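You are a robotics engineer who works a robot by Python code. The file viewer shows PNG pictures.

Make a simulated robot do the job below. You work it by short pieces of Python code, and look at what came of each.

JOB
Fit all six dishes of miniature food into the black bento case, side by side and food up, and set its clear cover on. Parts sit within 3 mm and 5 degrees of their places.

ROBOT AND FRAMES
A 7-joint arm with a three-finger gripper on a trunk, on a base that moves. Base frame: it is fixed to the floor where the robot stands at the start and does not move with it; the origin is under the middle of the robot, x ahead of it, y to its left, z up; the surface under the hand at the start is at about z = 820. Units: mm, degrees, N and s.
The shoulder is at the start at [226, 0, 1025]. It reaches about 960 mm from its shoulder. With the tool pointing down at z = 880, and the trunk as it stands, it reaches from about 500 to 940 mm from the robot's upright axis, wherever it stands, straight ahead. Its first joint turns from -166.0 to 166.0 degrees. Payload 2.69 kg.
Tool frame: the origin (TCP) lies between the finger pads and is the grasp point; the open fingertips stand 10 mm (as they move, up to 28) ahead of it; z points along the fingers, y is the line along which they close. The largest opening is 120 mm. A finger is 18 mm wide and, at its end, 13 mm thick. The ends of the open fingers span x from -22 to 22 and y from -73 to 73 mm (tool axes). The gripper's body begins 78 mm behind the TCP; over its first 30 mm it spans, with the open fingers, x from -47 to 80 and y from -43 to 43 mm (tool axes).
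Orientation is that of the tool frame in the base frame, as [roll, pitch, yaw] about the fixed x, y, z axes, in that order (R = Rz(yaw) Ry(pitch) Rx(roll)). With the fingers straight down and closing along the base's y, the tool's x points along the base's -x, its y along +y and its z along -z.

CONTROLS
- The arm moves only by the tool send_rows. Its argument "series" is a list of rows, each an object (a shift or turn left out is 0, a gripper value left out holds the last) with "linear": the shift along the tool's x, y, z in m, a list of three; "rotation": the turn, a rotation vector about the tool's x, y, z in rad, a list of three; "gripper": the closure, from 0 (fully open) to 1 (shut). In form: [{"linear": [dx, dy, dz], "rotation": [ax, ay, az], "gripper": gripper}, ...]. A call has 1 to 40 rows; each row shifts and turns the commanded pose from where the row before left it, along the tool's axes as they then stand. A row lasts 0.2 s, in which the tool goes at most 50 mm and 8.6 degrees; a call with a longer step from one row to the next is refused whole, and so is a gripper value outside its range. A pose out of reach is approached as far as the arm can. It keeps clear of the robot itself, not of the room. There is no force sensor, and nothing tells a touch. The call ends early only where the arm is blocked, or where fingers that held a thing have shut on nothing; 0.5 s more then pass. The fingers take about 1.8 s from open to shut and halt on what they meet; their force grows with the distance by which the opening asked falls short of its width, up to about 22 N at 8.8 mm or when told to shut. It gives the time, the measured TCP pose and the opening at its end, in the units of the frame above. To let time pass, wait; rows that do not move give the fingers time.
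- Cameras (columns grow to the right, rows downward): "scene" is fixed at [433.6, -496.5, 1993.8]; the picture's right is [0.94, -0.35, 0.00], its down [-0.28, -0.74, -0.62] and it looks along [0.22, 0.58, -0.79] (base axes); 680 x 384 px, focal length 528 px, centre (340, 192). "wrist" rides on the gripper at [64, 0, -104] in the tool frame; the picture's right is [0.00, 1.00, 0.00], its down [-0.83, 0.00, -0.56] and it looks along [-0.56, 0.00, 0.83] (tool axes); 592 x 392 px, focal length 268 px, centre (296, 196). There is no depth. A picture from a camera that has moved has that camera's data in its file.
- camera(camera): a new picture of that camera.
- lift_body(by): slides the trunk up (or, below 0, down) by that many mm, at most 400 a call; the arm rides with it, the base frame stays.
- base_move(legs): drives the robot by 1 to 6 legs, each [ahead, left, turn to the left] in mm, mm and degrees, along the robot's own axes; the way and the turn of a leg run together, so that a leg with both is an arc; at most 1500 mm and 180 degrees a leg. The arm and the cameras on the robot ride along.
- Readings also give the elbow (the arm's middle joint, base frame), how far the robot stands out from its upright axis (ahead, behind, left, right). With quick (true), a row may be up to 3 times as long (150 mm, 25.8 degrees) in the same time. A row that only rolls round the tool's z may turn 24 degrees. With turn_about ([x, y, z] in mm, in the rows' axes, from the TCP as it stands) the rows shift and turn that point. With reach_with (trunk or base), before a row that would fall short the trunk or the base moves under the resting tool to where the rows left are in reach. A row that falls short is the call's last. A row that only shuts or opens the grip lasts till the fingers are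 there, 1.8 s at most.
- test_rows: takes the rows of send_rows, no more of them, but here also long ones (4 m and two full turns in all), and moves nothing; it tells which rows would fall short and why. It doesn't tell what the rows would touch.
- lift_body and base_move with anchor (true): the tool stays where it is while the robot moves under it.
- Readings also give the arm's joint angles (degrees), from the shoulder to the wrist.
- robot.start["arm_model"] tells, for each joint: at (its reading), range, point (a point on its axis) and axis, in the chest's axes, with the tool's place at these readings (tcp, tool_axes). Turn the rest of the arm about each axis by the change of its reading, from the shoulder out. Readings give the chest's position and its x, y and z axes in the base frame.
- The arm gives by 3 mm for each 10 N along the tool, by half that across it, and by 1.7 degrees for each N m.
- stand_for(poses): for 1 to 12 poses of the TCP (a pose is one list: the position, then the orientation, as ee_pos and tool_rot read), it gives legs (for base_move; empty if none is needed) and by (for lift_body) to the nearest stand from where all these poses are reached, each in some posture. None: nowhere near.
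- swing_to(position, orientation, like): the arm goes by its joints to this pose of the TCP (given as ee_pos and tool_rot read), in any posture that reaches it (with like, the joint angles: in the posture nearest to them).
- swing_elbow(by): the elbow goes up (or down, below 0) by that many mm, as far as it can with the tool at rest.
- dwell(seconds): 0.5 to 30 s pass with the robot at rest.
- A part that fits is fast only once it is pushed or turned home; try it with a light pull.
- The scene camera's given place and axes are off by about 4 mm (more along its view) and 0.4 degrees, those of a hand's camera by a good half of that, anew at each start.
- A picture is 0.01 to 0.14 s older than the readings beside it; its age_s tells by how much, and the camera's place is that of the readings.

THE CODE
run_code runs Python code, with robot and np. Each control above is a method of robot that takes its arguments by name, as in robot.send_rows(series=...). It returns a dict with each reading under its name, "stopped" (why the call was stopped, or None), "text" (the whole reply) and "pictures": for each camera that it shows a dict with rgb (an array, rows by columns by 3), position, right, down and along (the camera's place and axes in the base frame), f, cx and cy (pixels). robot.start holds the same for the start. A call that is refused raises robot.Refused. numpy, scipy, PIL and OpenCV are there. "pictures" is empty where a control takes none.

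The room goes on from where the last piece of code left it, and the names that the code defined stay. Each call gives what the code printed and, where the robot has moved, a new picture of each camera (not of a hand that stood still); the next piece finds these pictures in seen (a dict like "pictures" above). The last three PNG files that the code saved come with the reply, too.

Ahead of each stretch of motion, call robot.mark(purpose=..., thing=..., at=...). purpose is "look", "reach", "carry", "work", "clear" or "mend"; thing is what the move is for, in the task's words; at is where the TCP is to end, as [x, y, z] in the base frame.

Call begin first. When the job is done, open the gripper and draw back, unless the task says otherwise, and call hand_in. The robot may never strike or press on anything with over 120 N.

Request:
begin()

```text
The code runs in /workdir/runs/start0.
time_s: 0.0
ee_pos: [409.0, 389.4, 1062.1]
tool_rot: [-180.0, 0.1, 180.0]
gripper_width: 119.9
joint angles: [-118.5, 106.7, 61.6, 101.7, -113.9, -112.8, 7.7]
elbow: [88.1, 310.9, 1143.7]
trunk travel left (down, up): [-602.0, 11.0]
robot x, y, heading: [-1.4, -4.9, 0.2]
stands out: [457.0, 306.0, 471.0, 306.0]
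chest position: [126.2, -0.4, 1024.5]
chest axes: [[1.0, 0.0, 0.0], [0.0, 1.0, 0.0], [0.0, 0.0, 1.0]]
at 0 s; pictures: scene, wrist
```

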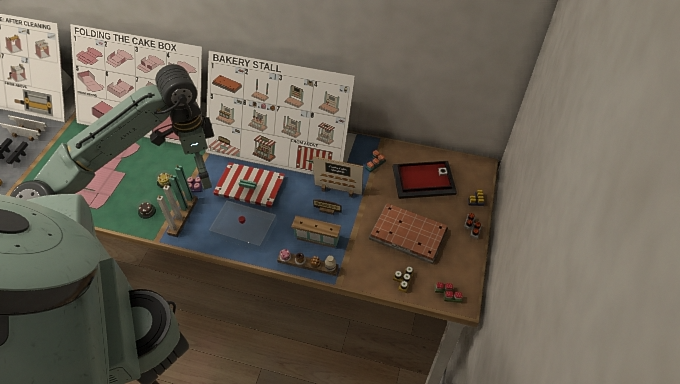

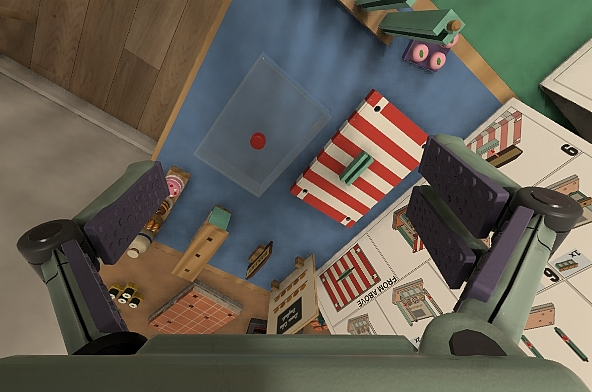

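```python
from PIL import Image
import json
s=robot.start
print({k:v for k,v in s.items() if k not in ('pictures',)})
for c,p in s['pictures'].items():
    print(c,{k:v for k,v in p.items() if k!='rgb'})
def crop(p,box,scale,name):
    im=Image.fromarray(np.asarray(p['rgb']).astype('uint8')).crop(box)
    im=im.resize((int(im.width*scale),int(im.height*scale)),Image.BICUBIC); im.save(name)
sc=s['pictures']['scene']
crop(sc,(340,130,510,320),6,'a.png')
crop(sc,(120,130,370,290),5,'b.png')
crop(s['pictures']['wrist'],(0,0,592,392),2.3,'c.png')
```

```text
{'stopped': None, 'text': 'time_s: 0.0\nee_pos: [409.0, 389.4, 1062.1]\ntool_rot: [-180.0, 0.1, 180.0]\ngripper_width: 119.9\njoint angles: [-118.5, 106.7, 61.6, 101.7, -113.9, -112.8, 7.7]\nelbow: [88.1, 310.9, 1143.7]\ntrunk travel left (down, up): [-602.0, 11.0]\nrobot x, y, heading: [-1.4, -4.9, 0.2]\nstands out: [457.0, 306.0, 471.0, 306.0]\nchest position: [126.2, -0.4, 1024.5]\nchest axes: [[1.0, 0.0, 0.0], [0.0, 1.0, 0.0], [0.0, 0.0, 1.0]]', 'time_s': 0.0, 'ee_pos': [409.0, 389.4, 1062.1], 'tool_rot': [-180.0, 0.1, 180.0], 'gripper_width': 119.9, 'joint angles': [-118.5, 106.7, 61.6, 101.7, -113.9, -112.8, 7.7], 'elbow': [88.1, 310.9, 1143.7], 'trunk travel left (down, up)': [-602.0, 11.0], 'robot x, y, heading': [-1.4, -4.9, 0.2], 'stands out': [457.0, 306.0, 471.0, 306.0], 'chest position': [126.2, -0.4, 1024.5], 'chest axes': [[1.0, 0.0, 0.0], [0.0, 1.0, 0.0], [0.0, 0.0, 1.0]], 'arm_model': {'at': [-118.53, 106.66, 61.6, 101.67, -113.86, -112.82, 7.72], 'range': [[-164.0, 164.0], [-66.0, 124.0], [-147.0, 147.0], [2.0, 147.0], [-164.0, 164.0], [-115.0, 115.0], [-172.0, 172.0]], 'point': [[100.0, 0.0, 100.0], [100.0, 0.0, 0.0], [50.6, 90.9, 31.0], [-35.2, 313.6, 119.3], [60.2, 359.1, 177.1], [283.8, 389.4, 272.2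], [283.8, 389.4, 202.2]], 'axis': [[0.0, 0.0, -1.0], [0.8786, 0.4776, 0.0], [-0.4576, 0.8417, 0.2866], [0.2974, 0.4487, -0.8428], [0.9132, 0.1239, 0.3882], [0.1344, -0.9909, -0.0001], [0.0003, 0.0002, -1.0]], 'slides': [False, False, False, False, False, False, False], 'tcp': [283.8, 389.5, 36.8], 'tool_axes': [[-1.0, -0.0002, -0.0003], [-0.0002, 1.0, 0.0002], [0.0003, 0.0002, -1.0]]}}
scene {'position': array([ 433.6, -496.5, 1993.8]), 'right': array([ 0.9365, -0.3508,  0.    ]), 'down': array([-0.2758, -0.7364, -0.6177]), 'along': array([ 0.2167,  0.5785, -0.7864]), 'f': 527.5, 'cx': 340.0, 'cy': 192.0, 'age_s': 0.116}
wrist {'position': array([ 344.8,  388.3, 1164.3]), 'right': array([-0.0062,  1.    ,  0.0017]), 'down': array([0.8317, 0.0043, 0.5552]), 'along': array([ 0.5552,  0.0048, -0.8318]), 'f': 268.2, 'cx': 296.0, 'cy': 196.0, 'age_s': 0.046}
at 0 s; pictures: a.png, b.png, c.png
```

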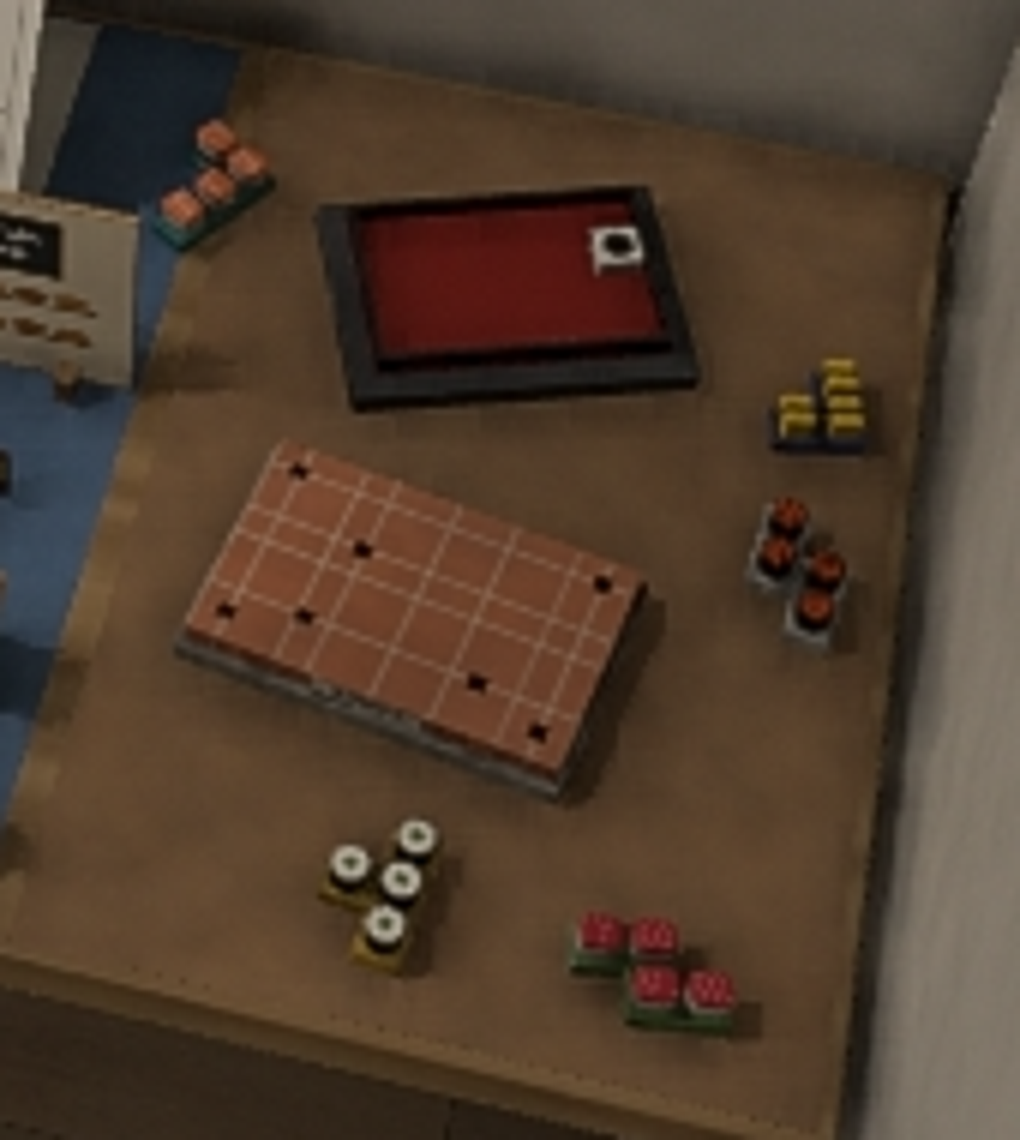

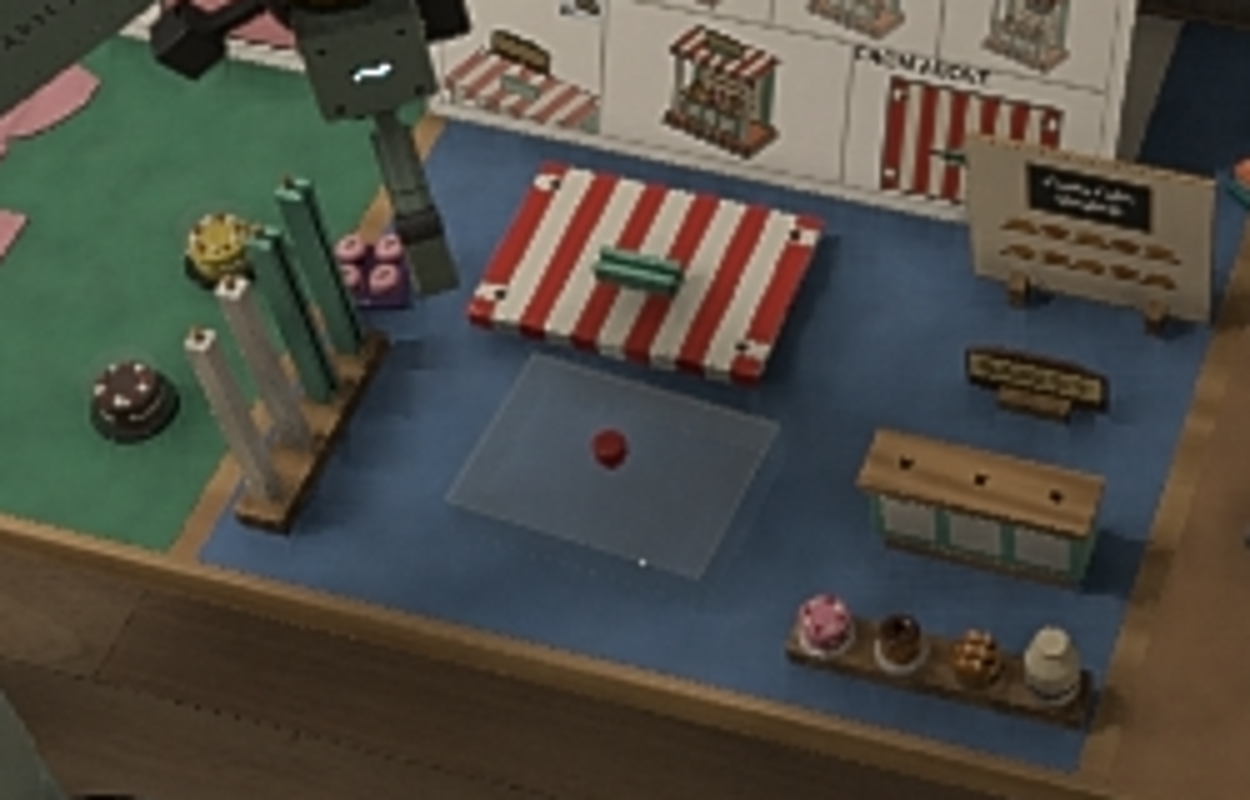

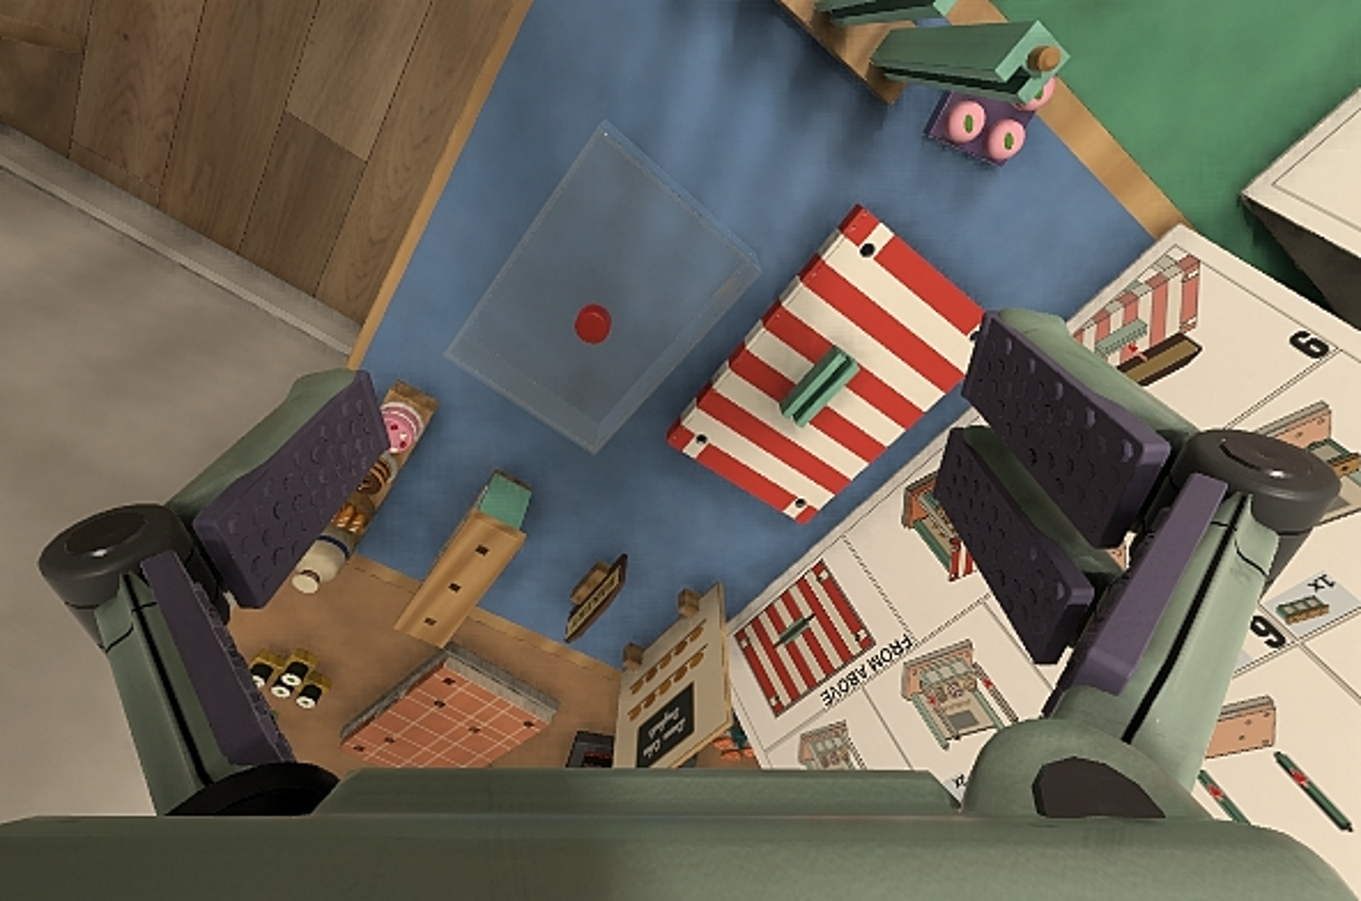

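```python
import cv2
from scipy.spatial.transform import Rotation as Rot
def ray(p,u,v):
    return np.array(p['along'])+np.array(p['right'])*(u-p['cx'])/p['f']+np.array(p['down'])*(v-p['cy'])/p['f']
def hit(p,u,v,z):
    d=ray(p,u,v); o=np.array(p['position']); return o+d*(z-o[2])/d[2]
def proj(p,P):
    P=np.asarray(P,float); d=P-np.array(p['position'])
    z=d@np.array(p['along'])
    return np.stack([p['cx']+p['f']*(d@np.array(p['right']))/z,p['cy']+p['f']*(d@np.array(p['down']))/z],-1)
def ortho(p,x0,x1,y0,y1,z,s,name=None,grid=50):
    xs=np.arange(x0,x1,1/s); ys=np.arange(y1,y0,-1/s)
    X,Y=np.meshgrid(xs,ys); P=np.stack([X,Y,np.full_like(X,z)],-1)
    uv=proj(p,P).astype('float32')-0.5
    im=cv2.remap(np.asarray(p['rgb']).astype('uint8'),uv[...,0],uv[...,1],cv2.INTER_CUBIC)
    im=np.ascontiguousarray(im)
    if grid:
        ov=im.copy()
        for x in range(int(np.ceil(x0/grid))*grid,int(x1),grid):
            c=int((x-x0)*s); cv2.line(ov,(c,0),(c,im.shape[0]),(255,255,255),1); cv2.putText(im,str(x),(c+2,12),0,0.4,(255,255,0),1);cv2.putText(ov,str(x),(c+2,12),0,0.4,(255,255,0),1)
        for y in range(int(np.ceil(y0/grid))*grid,int(y1),grid):
            r=int((y1-y)*s); cv2.line(ov,(0,r),(im.shape[1],r),(255,255,255),1); cv2.putText(im,str(y),(2,r-2),0,0.4,(255,255,0),1);cv2.putText(ov,str(y),(2,r-2),0,0.4,(255,255,0),1)
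        im=cv2.addWeighted(im,0.75,ov,0.25,0)
    if name: Image.fromarray(im).save(name)
    return im
w0=s['pictures']['wrist']
ortho(sc,-100,1400,-250,750,820,0.9,'a.png',100)
ortho(w0,200,900,0,700,820,1.4,'b.png',50)
r=robot.camera(camera='scene'); print(r['text'])
```

```text
taken
at 0 s; pictures: a.png, b.png
```

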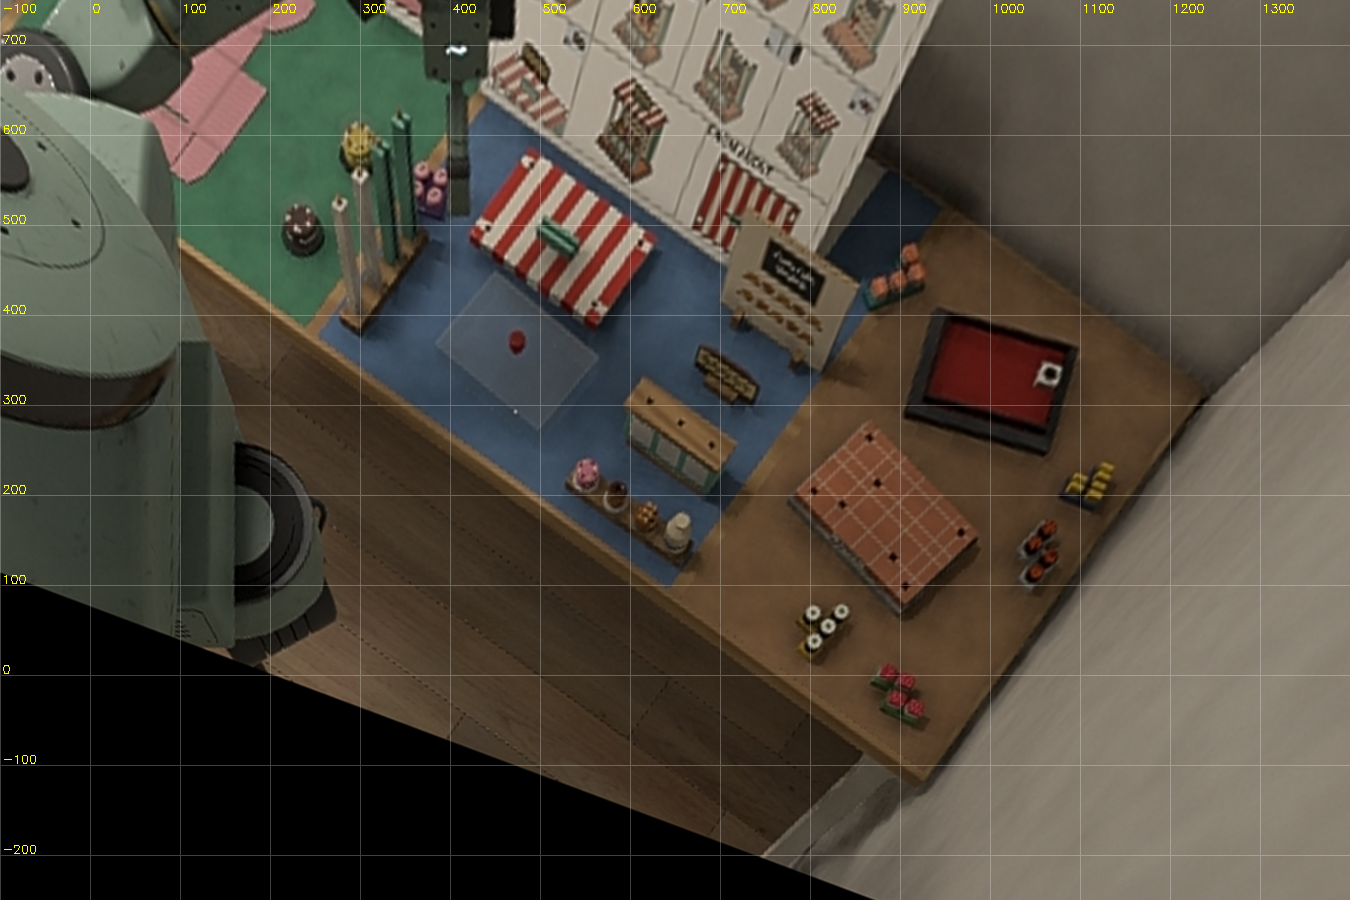

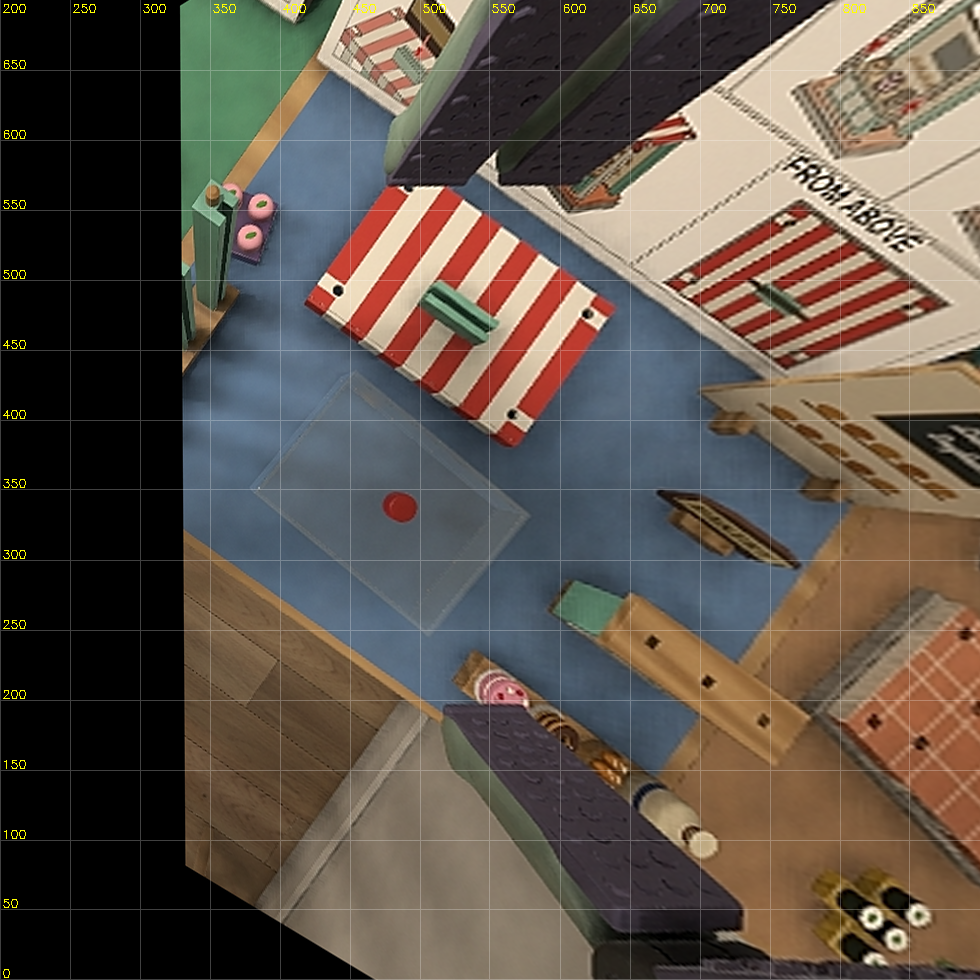

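```python
shapes={'mochi':[(0,0),(1,0),(0,1),(1,1)],'maki':[(0,0),(1,0),(2,0),(1,1)],'egg':[(0,0),(1,0),(1,1)],
'salmon':[(0,0),(1,0),(2,0),(2,1)],'tuna':[(0,1),(1,1),(1,0),(2,0)],'ikura':[(0,0),(1,0),(1,1),(2,1)]}
def rots(c):
    out=[];seenn=set()
    for k in range(4):
        cc=c
        for _ in range(k): cc=[(-y,x) for x,y in cc]
        mx=min(x for x,y in cc);my=min(y for x,y in cc)
        cc=[(x-mx,y-my) for x,y in cc]
        if frozenset(cc) not in seenn: seenn.add(frozenset(cc)); out.append((k,cc))
    return out
def solve(block):
    sols=[]
    def rec(free,left,acc):
        if not left: sols.append(dict(acc));return
        t=min(free)
        for n in left:
            for k,cc in rots(shapes[n]):
                a=min(cc); pl=[(x-a[0]+t[0],y-a[1]+t[1]) for x,y in cc]
                if all(q in free for q in pl): rec(free-set(pl),[m for m in left if m!=n],acc+[(n,(k,pl))])
    rec({(x,y) for x in range(6) for y in range(4)}-{block},list(shapes),[])
    return sols
L={'mochi':'O','maki':'T','egg':'V','salmon':'L','tuna':'Z','ikura':'S'}
sols=solve((5,2))
for so in sols:
    g=[['#']*6 for _ in range(4)]
    for n,(k,pl) in so.items():
        for x,y in pl: g[3-y][x]=L[n]
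    print('\n'.join(' '.join(r) for r in g),{n:k for n,(k,pl) in so.items()});print()
ims=[np.asarray(robot.camera(camera='scene')['pictures']['scene']['rgb']).astype(float) for _ in range(8)]
print(np.std(ims,0).mean())
scA=dict(sc); scA['rgb']=np.clip(255*(np.mean(ims,0)/255)**0.7,0,255)
ortho(scA,740,1260,-140,540,830,1.8,'a.png',50)
crop(scA,(455,180,500,245),16,'b.png')
crop(scA,(0,0,680,384),2.2,'c.png')
```

```text
V V S T T T
L V S S T #
L Z Z S O O
L L Z Z O O {'salmon': 3, 'egg': 1, 'tuna': 0, 'ikura': 1, 'maki': 2, 'mochi': 0}

0.6906207874314145
at 0 s; pictures: a.png, b.png, c.png
```

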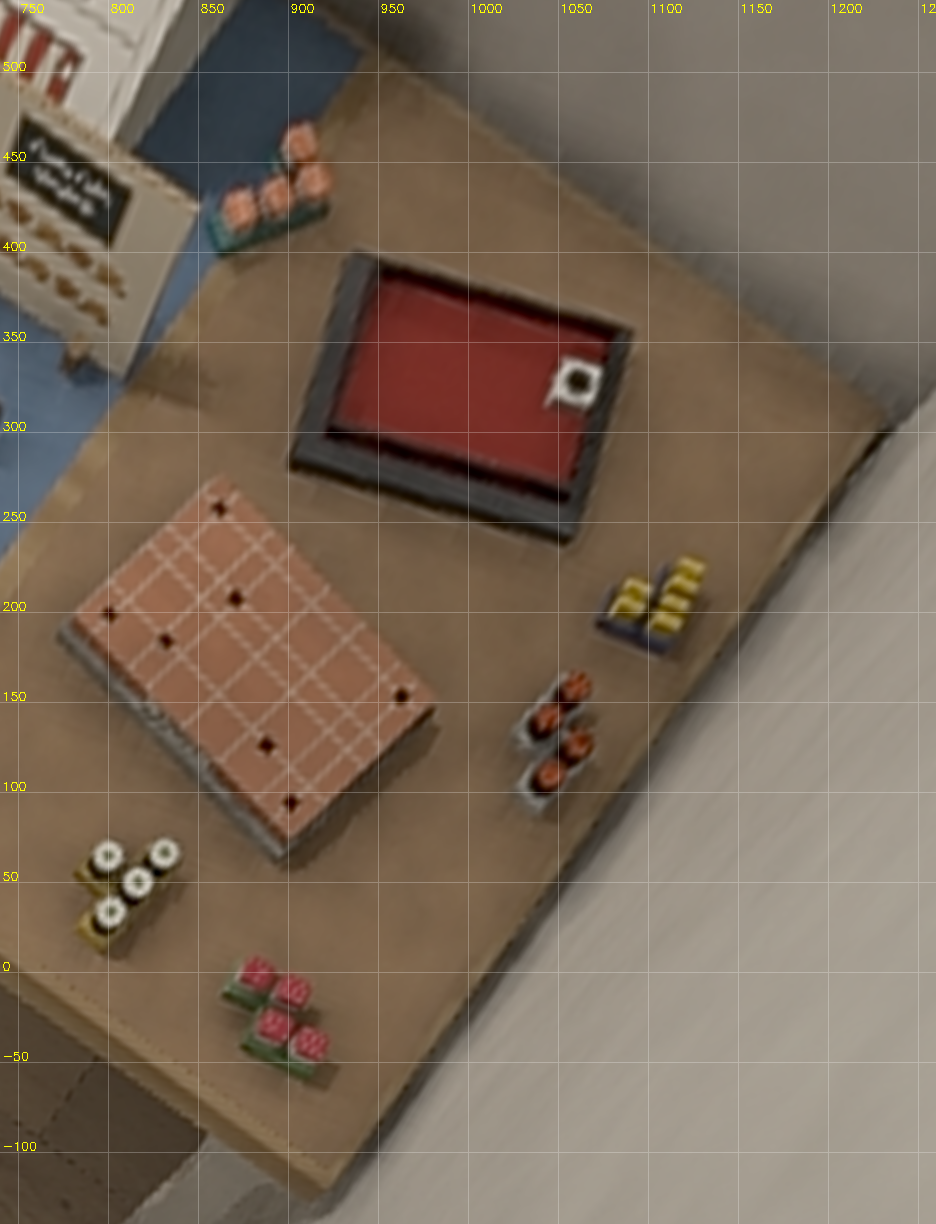

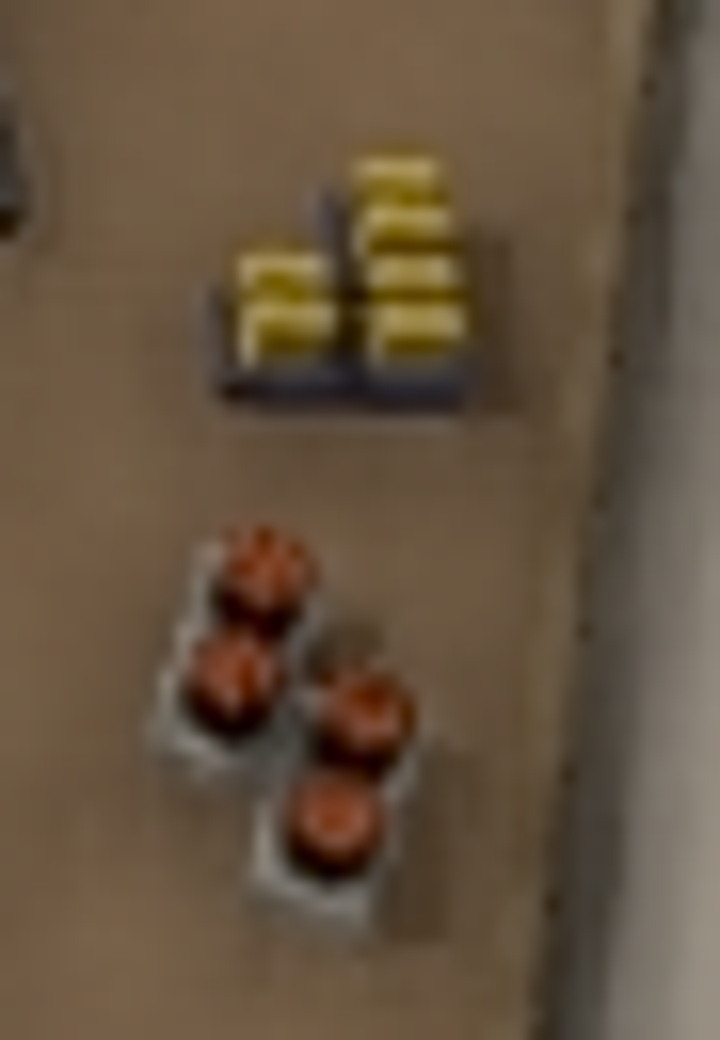

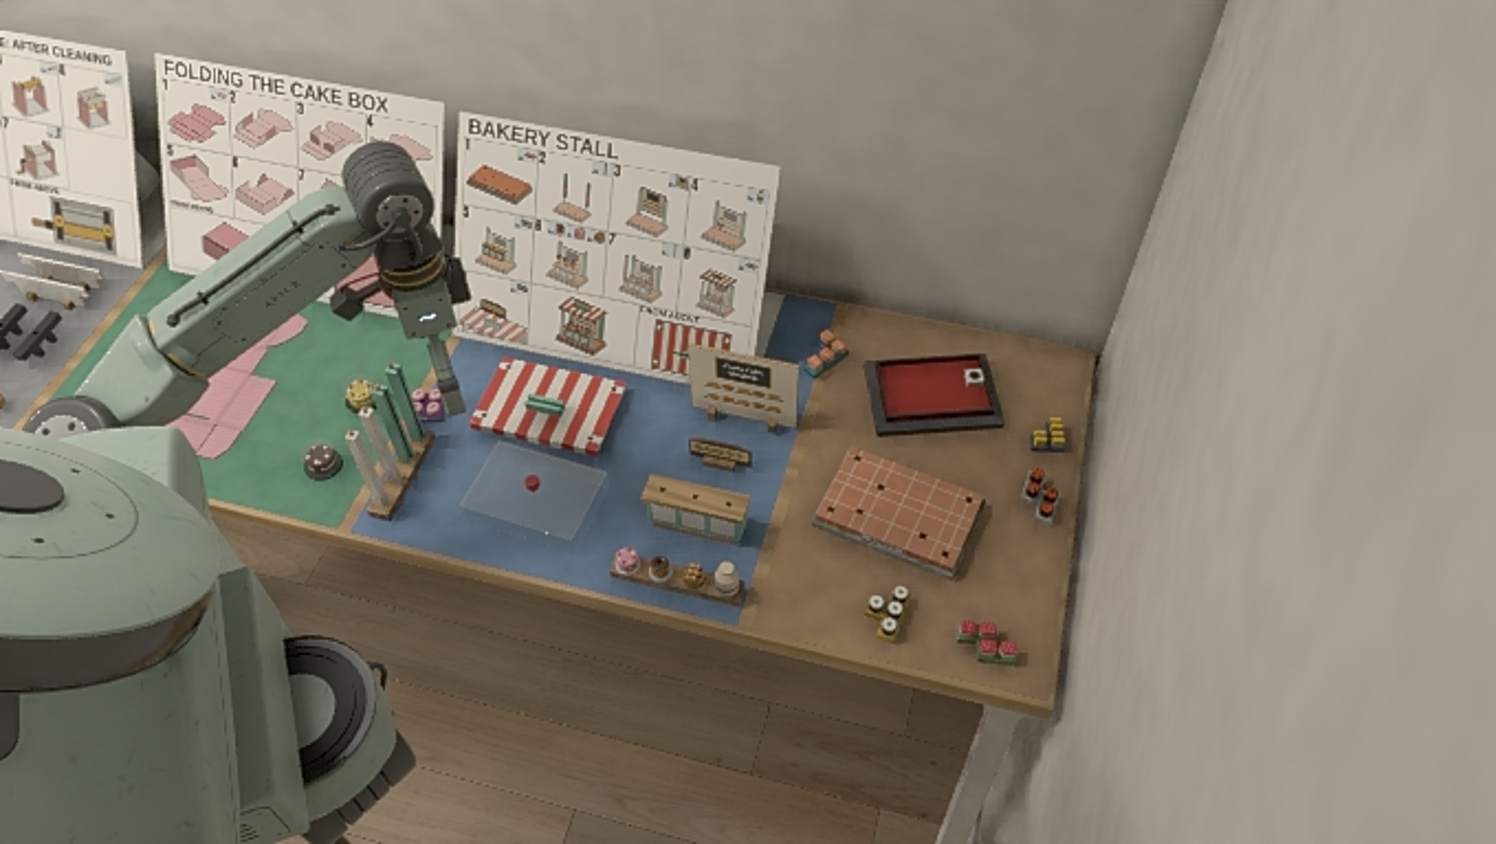

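```python
ims=[np.asarray(robot.camera(camera='wrist')['pictures']['wrist']['rgb']).astype(float) for _ in range(4)]
w0=dict(w0); w0['rgb']=np.mean(ims,0)
def zoom(p,box,scale,name,gamma=1.0,step=10,marks=None,lines=None):
    a=np.asarray(p['rgb']).astype(float); a=255*(a/255)**gamma
    im=Image.fromarray(a.astype('uint8')).crop(box)
    im=np.array(im.resize((int(im.width*scale),int(im.height*scale)),Image.BICUBIC))
    for x in range((box[0]//step+1)*step,box[2],step):
        c=int((x-box[0])*scale); cv2.line(im,(c,0),(c,8),(255,255,0),1); cv2.putText(im,str(x),(c-12,20),0,0.4,(255,255,0),1)
    for y in range((box[1]//step+1)*step,box[3],step):
        c=int((y-box[1])*scale); cv2.line(im,(0,c),(8,c),(255,255,0),1); cv2.putText(im,str(y),(10,c+4),0,0.4,(255,255,0),1)
    f=lambda q:(int(round(((q[0]-box[0])*scale-0.5)*16)),int(round(((q[1]-box[1])*scale-0.5)*16)))
    for q in (marks if marks is not None else []): cv2.circle(im,f(q),32,(0,255,255),-1,cv2.LINE_AA,4)
    for ln in (lines or []):
        for a_,b_ in zip(ln[:-1],ln[1:]): cv2.line(im,f(a_),f(b_),(0,255,255),1,cv2.LINE_AA,4)
    if name: Image.fromarray(im).save(name)
    return im
zoom(w0,(380,0,480,90),10,'a.png')
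zoom(w0,(100,270,160,320),14,'b.png')
zoom(scA,(150,155,260,245),10,'c.png')
print('table',[hit(sc,u/2.2,v/2.2,820).round() for u,v in [(1053,705),(1094,352),(215,500),(840,303)]])
print('baseboard scene',[hit(sc,u/2.2,v/2.2,0).round() for u,v in [(936,840),(987,708)]])
print('baseboard wrist',[hit(w0,u/2.3,v/2.3,0).round() for u,v in [(0,121),(360,325)]])
```

```text
table [array([ 929., -112.,  820.]), array([1237.,  316.,  820.]), array([105., 483., 820.]), array([952., 521., 820.])]
baseboard scene [array([966.,  11.,   0.]), array([1160.,  194.,    0.])]
baseboard wrist [array([ 466., -746.,    0.]), array([ 823., -247.,    0.])]
at 0 s; pictures: a.png, b.png, c.png
```

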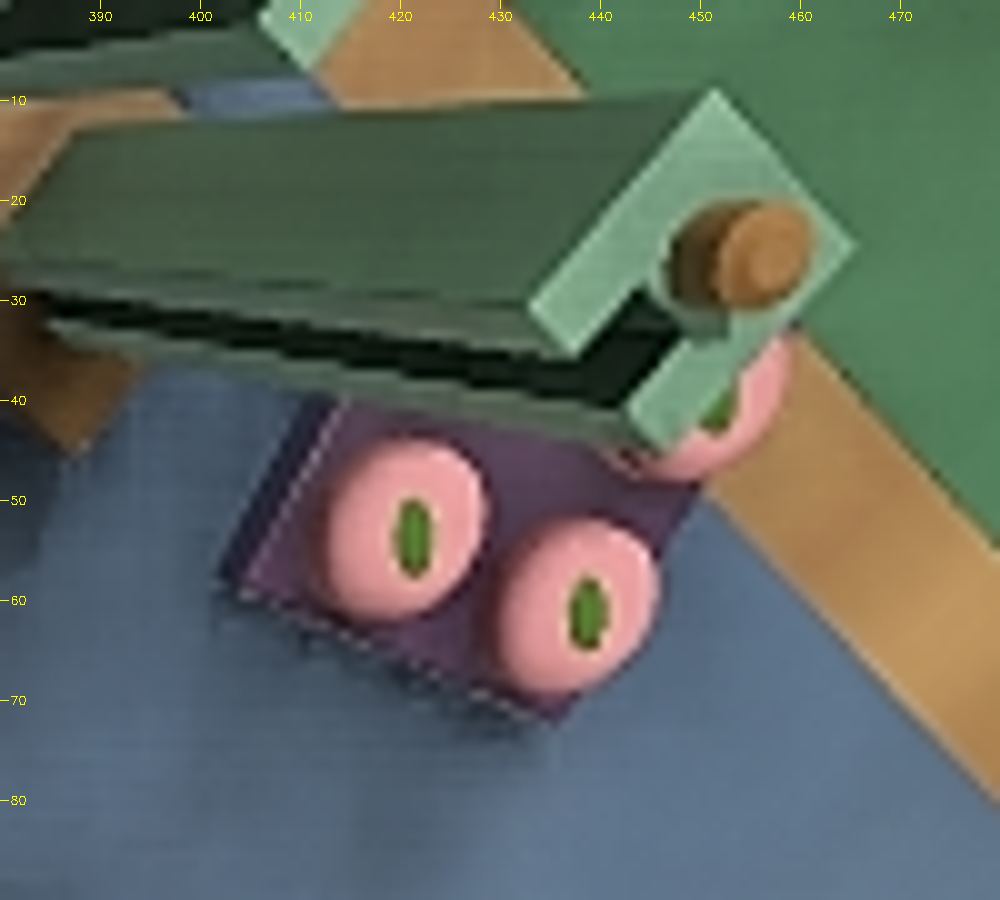

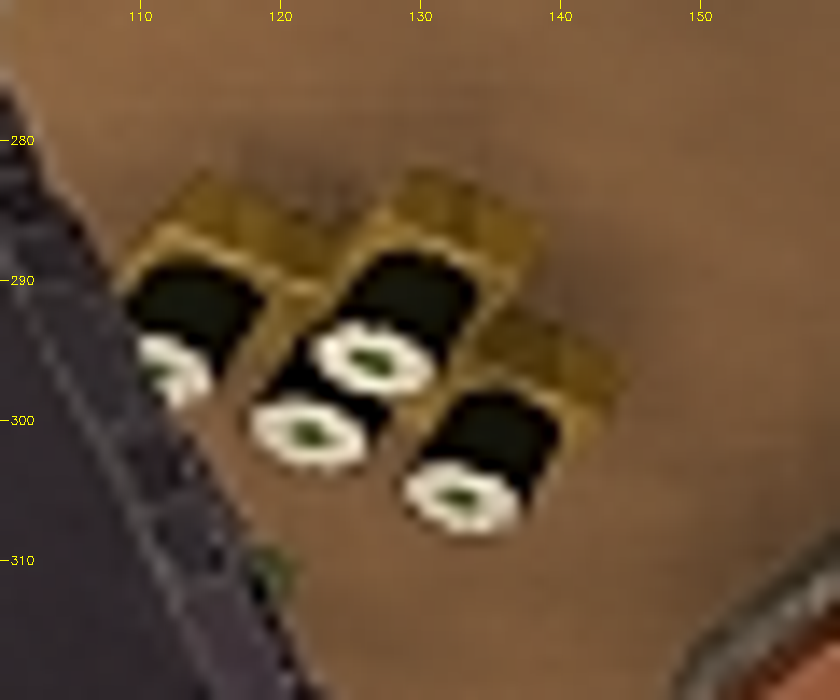

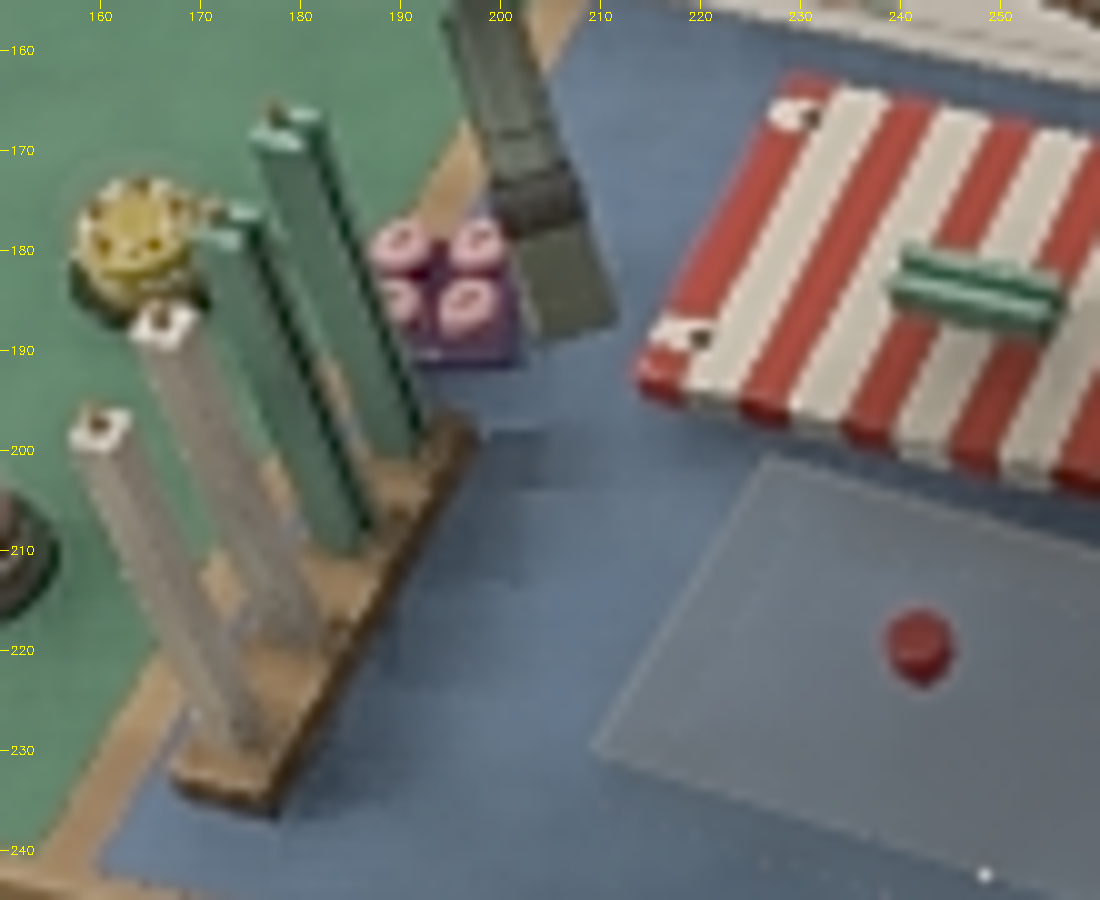

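```python
def tri(obs):
    A=np.zeros((3,3));b=np.zeros(3)
    for p,u,v in obs:
        d=ray(p,u,v);d/=np.linalg.norm(d);M=np.eye(3)-np.outer(d,d);A+=M;b+=M@np.array(p['position'])
    P=np.linalg.solve(A,b)
    return P,[ (proj(p,P)-[u,v]).round(1) for p,u,v in obs]
np.set_printoptions(suppress=True,precision=2,linewidth=160)
th=np.arctan2(316+112,1237-929); print('table v dir',np.degrees(th))
V=np.array([np.cos(th),np.sin(th),0]);U=np.array([np.sin(th),-np.cos(th),0])
uvz=lambda P:np.array([P@U,P@V,P[2]])
for n,o in {'post peg':[(w0,456.5,25.5),(sc,177.3,165.8)],'mochi a':[(w0,421.3,53.8),(sc,196.7,184.8)],'mochi b':[(w0,438.8,61.4),(sc,198,178.5)],
 'knob':[(w0,593/2.3,326/2.3),(sc,241.8,218.7)],'maki stem':[(w0,126.5,295.8),(sc,340+350/6,130+862/6)],'maki mid':[(w0,122.1,301),(sc,340+401/6,130+879/6)],'maki far':[(w0,132.9,305.4),(sc,340+417/6,130+835/6)],
 'cover c1':[(w0,605/2.3,133/2.3),(sc,209.3,230)],'cover c2':[(w0,447/2.3,355/2.3),(sc,120+698/5,130+577/5)],'cover c3':[(w0,595/2.3,452/2.3),(sc,120+779/5,130+425/5)],'cover c4':[(w0,760/2.3,266/2.3),(sc,226.5,200.7)],
 'menu tl':[(w0,730/2.3,728/2.3),(sc,120+965/5,130+137/5)],'roofhole':[(w0,867/2.3,250/2.3),(sc,220,188.8)],'mat corner':[(w0,1150/2.3,243/2.3),(sc,120+447/5,130+117/5)]}.items():
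    P,e=tri(o);print(n,P,uvz(P),e)
print('wall',[uvz(hit(w0,u/2.3,v/2.3,0)) for u,v in [(0,121),(360,325)]])
print('table',[uvz(hit(sc,u/2.2,v/2.2,820)) for u,v in [(1053,705),(1094,352),(215,500),(840,303)]])
for z in (820,1000,1200,1400): print('corner',z,uvz(hit(sc,1227/2.2,0,z)),uvz(hit(sc,1099/2.2,352/2.2,z)))
for z in (950,1000,1050,1100): print('board top',z,uvz(hit(sc,779/2.2,167/2.2,z)),uvz(hit(sc,459/2.2,113/2.2,z)))
print('board bottom',uvz(hit(sc,455/2.2,335/2.2,820)),uvz(hit(sc,686/2.2,382/2.2,820)))
zoom(scA,(140,55,240,195),8,'a.png')
zoom(scA,(400,130,560,384),4,'b.png')
```

```text
table v dir 54.26022153117148
post peg [351.17 493.19 958.86] [ -3.04 605.43 958.86] [array([-0.3,  4.4]), array([-0.9,  0.5])]
mochi a [380.57 531.46 823.21] [ -1.53 653.67 823.21] [array([0.2, 2. ]), array([-0.6,  0.4])]
mochi b [388.48 554.8  821.26] [ -8.74 677.23 821.26] [array([0.3, 2. ]), array([-0.6,  0.5])]
knob [471.62 344.11 859.31] [181.8  554.78 859.31] [array([0.5, 1.2]), array([-0.4,  0.4])]
maki stem [797.73  61.8  837.45] [611.4  516.12 837.45] [array([-0.1, -0.2]), array([ 0.1, -0.1])]
maki mid [814.28  47.3  837.32] [633.3  514.02 837.32] [array([-0.1, -0.2]), array([ 0.1, -0.2])]
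maki far [829.18  63.72 837.14] [635.81 536.05 837.14] [array([-0. , -0.1]), array([ 0. , -0.1])]
cover c1 [383.26 353.64 839.79] [104.52 510.9  839.79] [array([0.3, 1.5]), array([-0.5,  0.2])]
cover c2 [495.08 257.88 844.14] [251.22 498.49 844.14] [array([0.3, 0.7]), array([-0.3,  0.2])]
cover c3 [561.37 336.63 842.73] [259.03 601.14 842.73] [array([0.2, 0.4]), array([-0.2,  0.2])]
cover c4 [446.8  432.38 838.95] [110.1  611.93 838.95] [array([0.7, 2. ]), array([-0.7,  0.7])]
menu tl [699.53 419.3  939.  ] [322.88 748.93 939.  ] [array([-1.6, -1.9]), array([ 0.1, -1.2])]
roofhole [440.39 490.88 826.64] [ 70.73 655.67 826.64] [array([0.4, 1.1]), array([-0.3,  0.4])]
mat corner [441.65 661.99 799.86] [-28.19 795.29 799.86] [array([-0. ,  0.1]), array([-0.,  0.])]
wall [array([ 813.59, -333.31,    0.  ]), array([812.59, 280.46,   0.  ])]
table [array([819.68, 452.04, 820.  ]), array([819.37, 979.3 , 820.  ]), array([-196.81,  452.88,  820.  ]), array([468.63, 978.84, 820.  ])]
corner 820 [ 978.96 1899.9   820.  ] [825.88 981.07 820.  ]
corner 1000 [ 927.28 1585.59 1000.  ] [ 797.68  807.66 1000.  ]
corner 1200 [ 869.86 1236.36 1200.  ] [ 766.34  614.99 1200.  ]
corner 1400 [ 812.44  887.13 1400.  ] [ 735.    422.32 1400.  ]
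board top 950 [ 350.48 1086.12  950.  ] [-125.87 1081.11  950.  ]
board top 1000 [ 364.45 1026.92 1000.  ] [ -89.09 1022.15 1000.  ]
board top 1050 [ 378.41  967.72 1050.  ] [ -52.31  963.19 1050.  ]
board top 1100 [ 392.37  908.52 1100.  ] [ -15.53  904.23 1100.  ]
board bottom [-26.27 781.63 820.  ] [303.19 784.12 820.  ]
at 0 s; pictures: a.png, b.png
```

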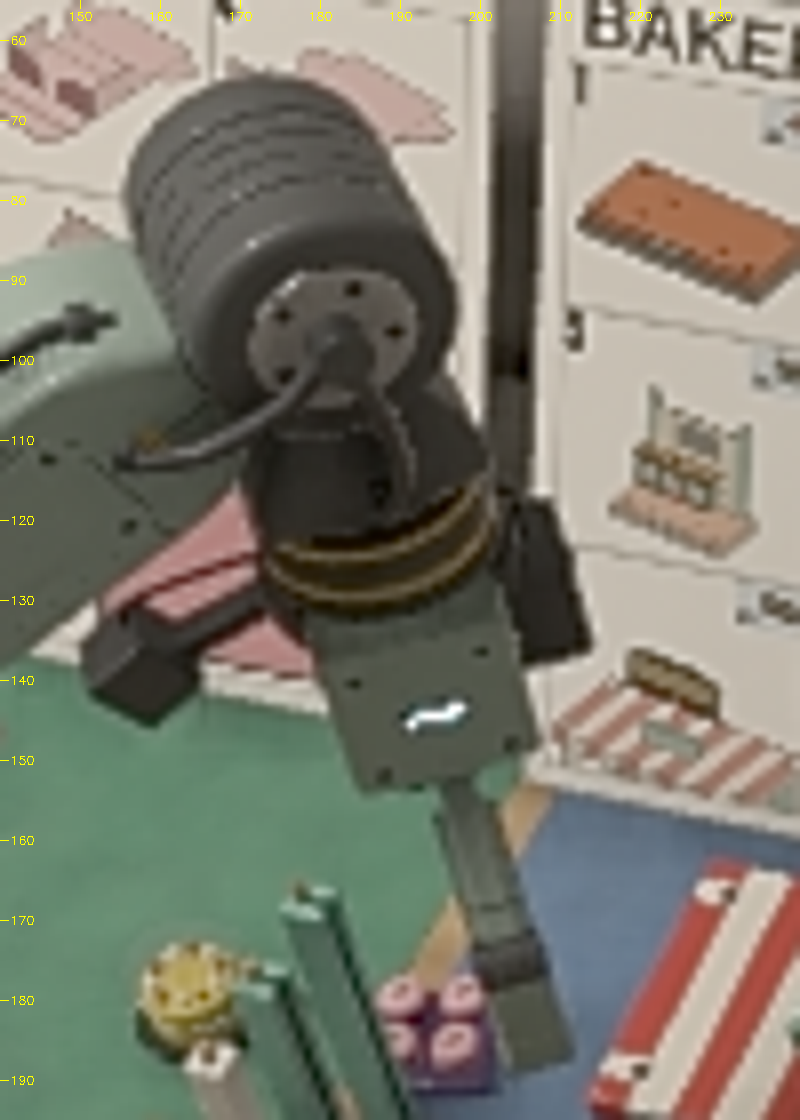

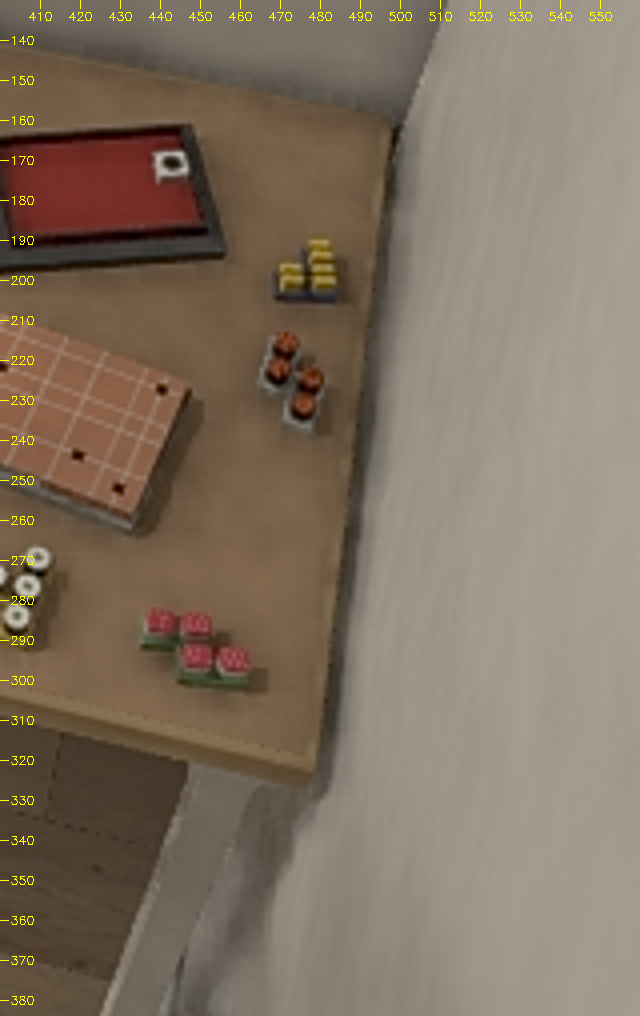

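```python
views=[]   # wrist pictures with the readings beside them
state={}
def keep(r,tag):
    if 'ee_pos' in r: state.update({k:v for k,v in r.items() if k not in('pictures','text')})
    ps=[robot.camera(camera='wrist')['pictures']['wrist'] for _ in range(2)]
    p=dict(ps[-1]); p['rgb']=np.mean([np.asarray(q['rgb']).astype(float) for q in ps],0)
    p['tcp']=np.array(state['ee_pos']); p['rot']=np.array(state['tool_rot']); p['tag']=tag; p['w']=state['gripper_width']; p['q']=state['joint angles']
    views.append(p); print(len(views)-1,tag,state['time_s'],p['tcp'],p['rot'],p['w'],p['q'],'elbow',uvz(np.array(state['elbow'])),'stopped',r.get('stopped'))
    return p
w0['tcp']=np.array(s['ee_pos']);w0['rot']=np.array(s['tool_rot']);w0['tag']='start';w0['w']=119.9;views.append(w0)
robot.mark(purpose='reach',thing='salmon dish',at=[895,428,860])
r=robot.base_move(legs=[[282,-186,25]]); print(r['text'])
keep(r,'after base');
```

```text
time_s: 2.5
ee_pos: [523.9, 402.4, 1061.5]
tool_rot: [180.0, 0.0, -155.3]
gripper_width: 119.9
joint angles: [-118.5, 106.7, 61.6, 101.7, -113.9, -112.8, 7.7]
elbow: [267.0, 196.0, 1143.7]
trunk travel left (down, up): [-602.0, 11.0]
robot x, y, heading: [315.0, -123.0, 24.7]
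stands out: [457.0, 306.0, 471.0, 306.0]
chest position: [429.7, -70.8, 1025.0]
chest axes: [[0.9077, 0.4195, -0.0003], [-0.4195, 0.9077, 0.0001], [0.0003, 0.0, 1.0]]
1 after base 2.5 [ 523.9  402.4 1061.5] [ 180.     0.  -155.3] 119.9 [-118.5, 106.7, 61.6, 101.7, -113.9, -112.8, 7.7] elbow [ 102.23  315.04 1143.7 ] stopped None
at 2 s; pictures: scene, wrist
```

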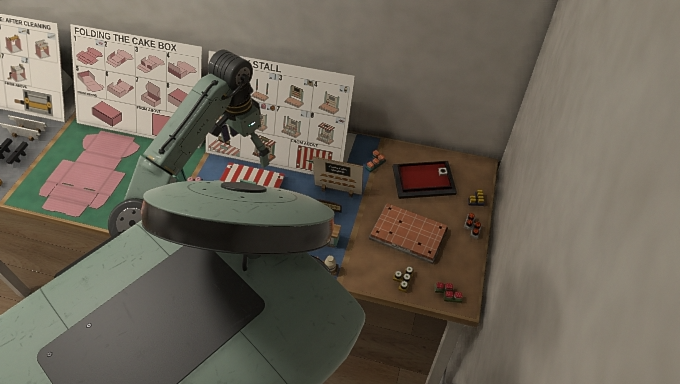

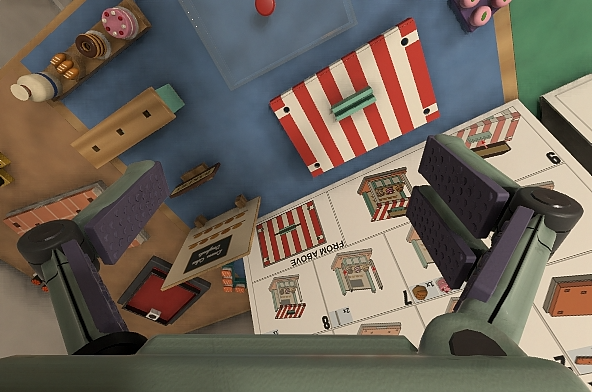

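```python
Z=np.array([0,0,1.])
def B(u,v,z): return u*U+v*V+z*Z
def Rtool(phi,tilt=0.):
    # phi: heading of the camera's view (-x tool); tilt>0 leans the hand's top toward the camera side
    R0=np.array([[-1,0,0],[0,1,0],[0,0,-1.]])
    return Rot.from_euler('z',phi,degrees=True).as_matrix()@R0@Rot.from_euler('y',-tilt,degrees=True).as_matrix()
def Rof(rpy): return Rot.from_euler('xyz',rpy,degrees=True).as_matrix()
def now(): return np.array(state['ee_pos'],float),Rof(state['tool_rot'])
def phitilt(R):
    y=R[:,1]; phi=np.degrees(np.arctan2(y[1],y[0]))-90; phi=(phi+180)%360-180
    f=np.array([np.cos(np.radians(phi)),np.sin(np.radians(phi)),0]); return phi,np.degrees(np.arctan2(R[:,2]@f,-R[2,2]))
def plan(wps,start=None,vmax=42,wmax=7.8,blend=25,acc=16,vend=None):
    # wps: list of (pos,R,grip or None); rounded corners, eased speed
    p0,R0=start or now()
    P=[p0];Q=[R0];G=[None]
    for p,R,g in wps:
        pa,Ra=P[-1],Q[-1]; rv=Rot.from_matrix(Ra.T@R).as_rotvec()
        n=max(2,int(np.ceil(max(np.linalg.norm(p-pa),np.degrees(np.linalg.norm(rv))*vmax/wmax))))
        for i in range(1,n+1):
            P.append(pa+(np.array(p)-pa)*i/n);Q.append(Ra@Rot.from_rotvec(rv*i/n).as_matrix());G.append(g)
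    P=np.array(P);N=len(P);q=Rot.from_matrix(np.array(Q)).as_quat()
    for i in range(1,N):
        if q[i]@q[i-1]<0:q[i]*=-1
    Ps=P.copy();qs=q.copy()
    for i in range(N):
        k=min(blend,i,N-1-i);Ps[i]=P[i-k:i+k+1].mean(0);qs[i]=q[i-k:i+k+1].mean(0)
    Ltot=N-1
    n=1
    ve=vend or acc
    while True:
        v=np.array([min(vmax,acc*(i+0.7),ve*(n-i-0.3)) for i in range(n)])
        if v.sum()>=Ltot:break
        n+=1
    ss=np.cumsum(v*Ltot/v.sum());rows=[];pa,Ra=p0,R0;poses=[]
    for x in ss:
        i=min(int(x),N-2);f=x-i
        p=Ps[i]*(1-f)+Ps[i+1]*f;R=Rot.from_quat(qs[i]*(1-f)+qs[i+1]*f).as_matrix()
        row={'linear':[float(a) for a in Ra.T@(p-pa)/1000],'rotation':[float(a) for a in Rot.from_matrix(Ra.T@R).as_rotvec()]}
        if G[i+1] is not None: row['gripper']=float(G[i+1])
        rows.append(row);pa,Ra=p,R;poses.append((p,R))
    return rows,poses
def go(wps,tag,test=False,**k):
    rows,poses=plan(wps,**k)
    if test:
        for p,R in poses: print(uvz(p),np.array(phitilt(R)))
        print(robot.test_rows(series=rows)['text']);return
    r=robot.send_rows(series=rows); v=keep(r,tag)
    p,R=now(); print(len(rows),'rows; err',p-wps[-1][0],np.degrees(Rot.from_matrix(R@wps[-1][1].T).as_rotvec()))
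    return v
print(phitilt(now()[1]),phitilt(Rtool(30,15)),Rtool(0,15)[:,2])
wp=[(B(545,820,1005),Rtool(75),0.35)]
go(wp,'',test=True)
```

```text
(np.float64(24.69999999999999), np.float64(-7.600014098259811e-31)) (np.float64(30.0), np.float64(15.000000000000002)) [ 0.26  0.   -0.97]
[ 199.82  637.72 1059.97] [26.06  0.  ]
[ 223.2   650.06 1056.24] [29.38  0.  ]
[ 259.3   669.13 1050.5 ] [34.5  0. ]
[ 295.4   688.19 1044.75] [39.61  0.  ]
[ 331.5   707.25 1039.  ] [44.73  0.  ]
[ 367.6   726.32 1033.25] [49.85  0.  ]
[ 403.7   745.38 1027.5 ] [54.97  0.  ]
[ 439.8   764.44 1021.75] [60.09  0.  ]
[ 475.9   783.51 1016.  ] [65.2  0. ]
[ 511.99  802.57 1010.26] [70.32  0.  ]
[ 535.37  814.92 1006.53] [73.64  0.  ]
[ 545.  820. 1005.] [75.  0.]
every row is in reach
at 2 s; pictures: scene, wrist
```

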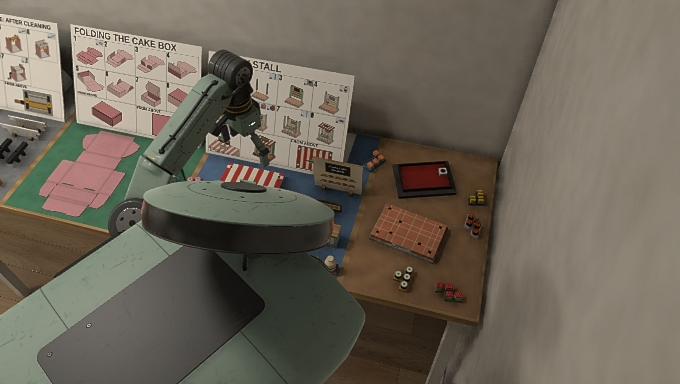

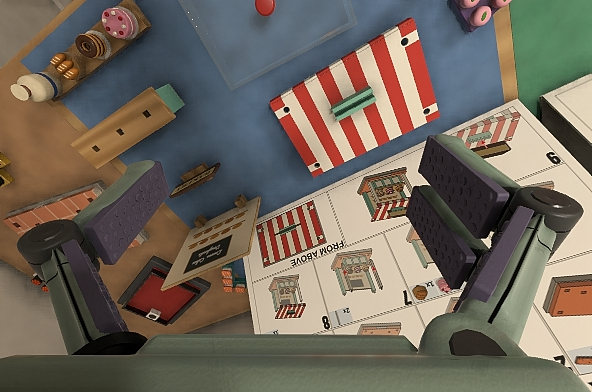

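```python
robot.mark(purpose='reach',thing='salmon dish',at=[895,428,860])
v=go(wp,'over case')
zoom(v,(0,0,592,392),2.5,'a.png',step=50);
```

```text
2 over case 5.3 [ 922.4  347.6 1006.5] [-180.    -0.3 -104.7] 77.6 [-62.5, 113.2, 83.6, 81.3, -112.5, -99.3, -72.4] elbow [ 287.89  575.79 1171.8 ] stopped None
12 rows; err [1.07 0.36 1.5 ] [-0.29  0.08  0.3 ]
at 5 s; pictures: scene, wrist, a.png
```

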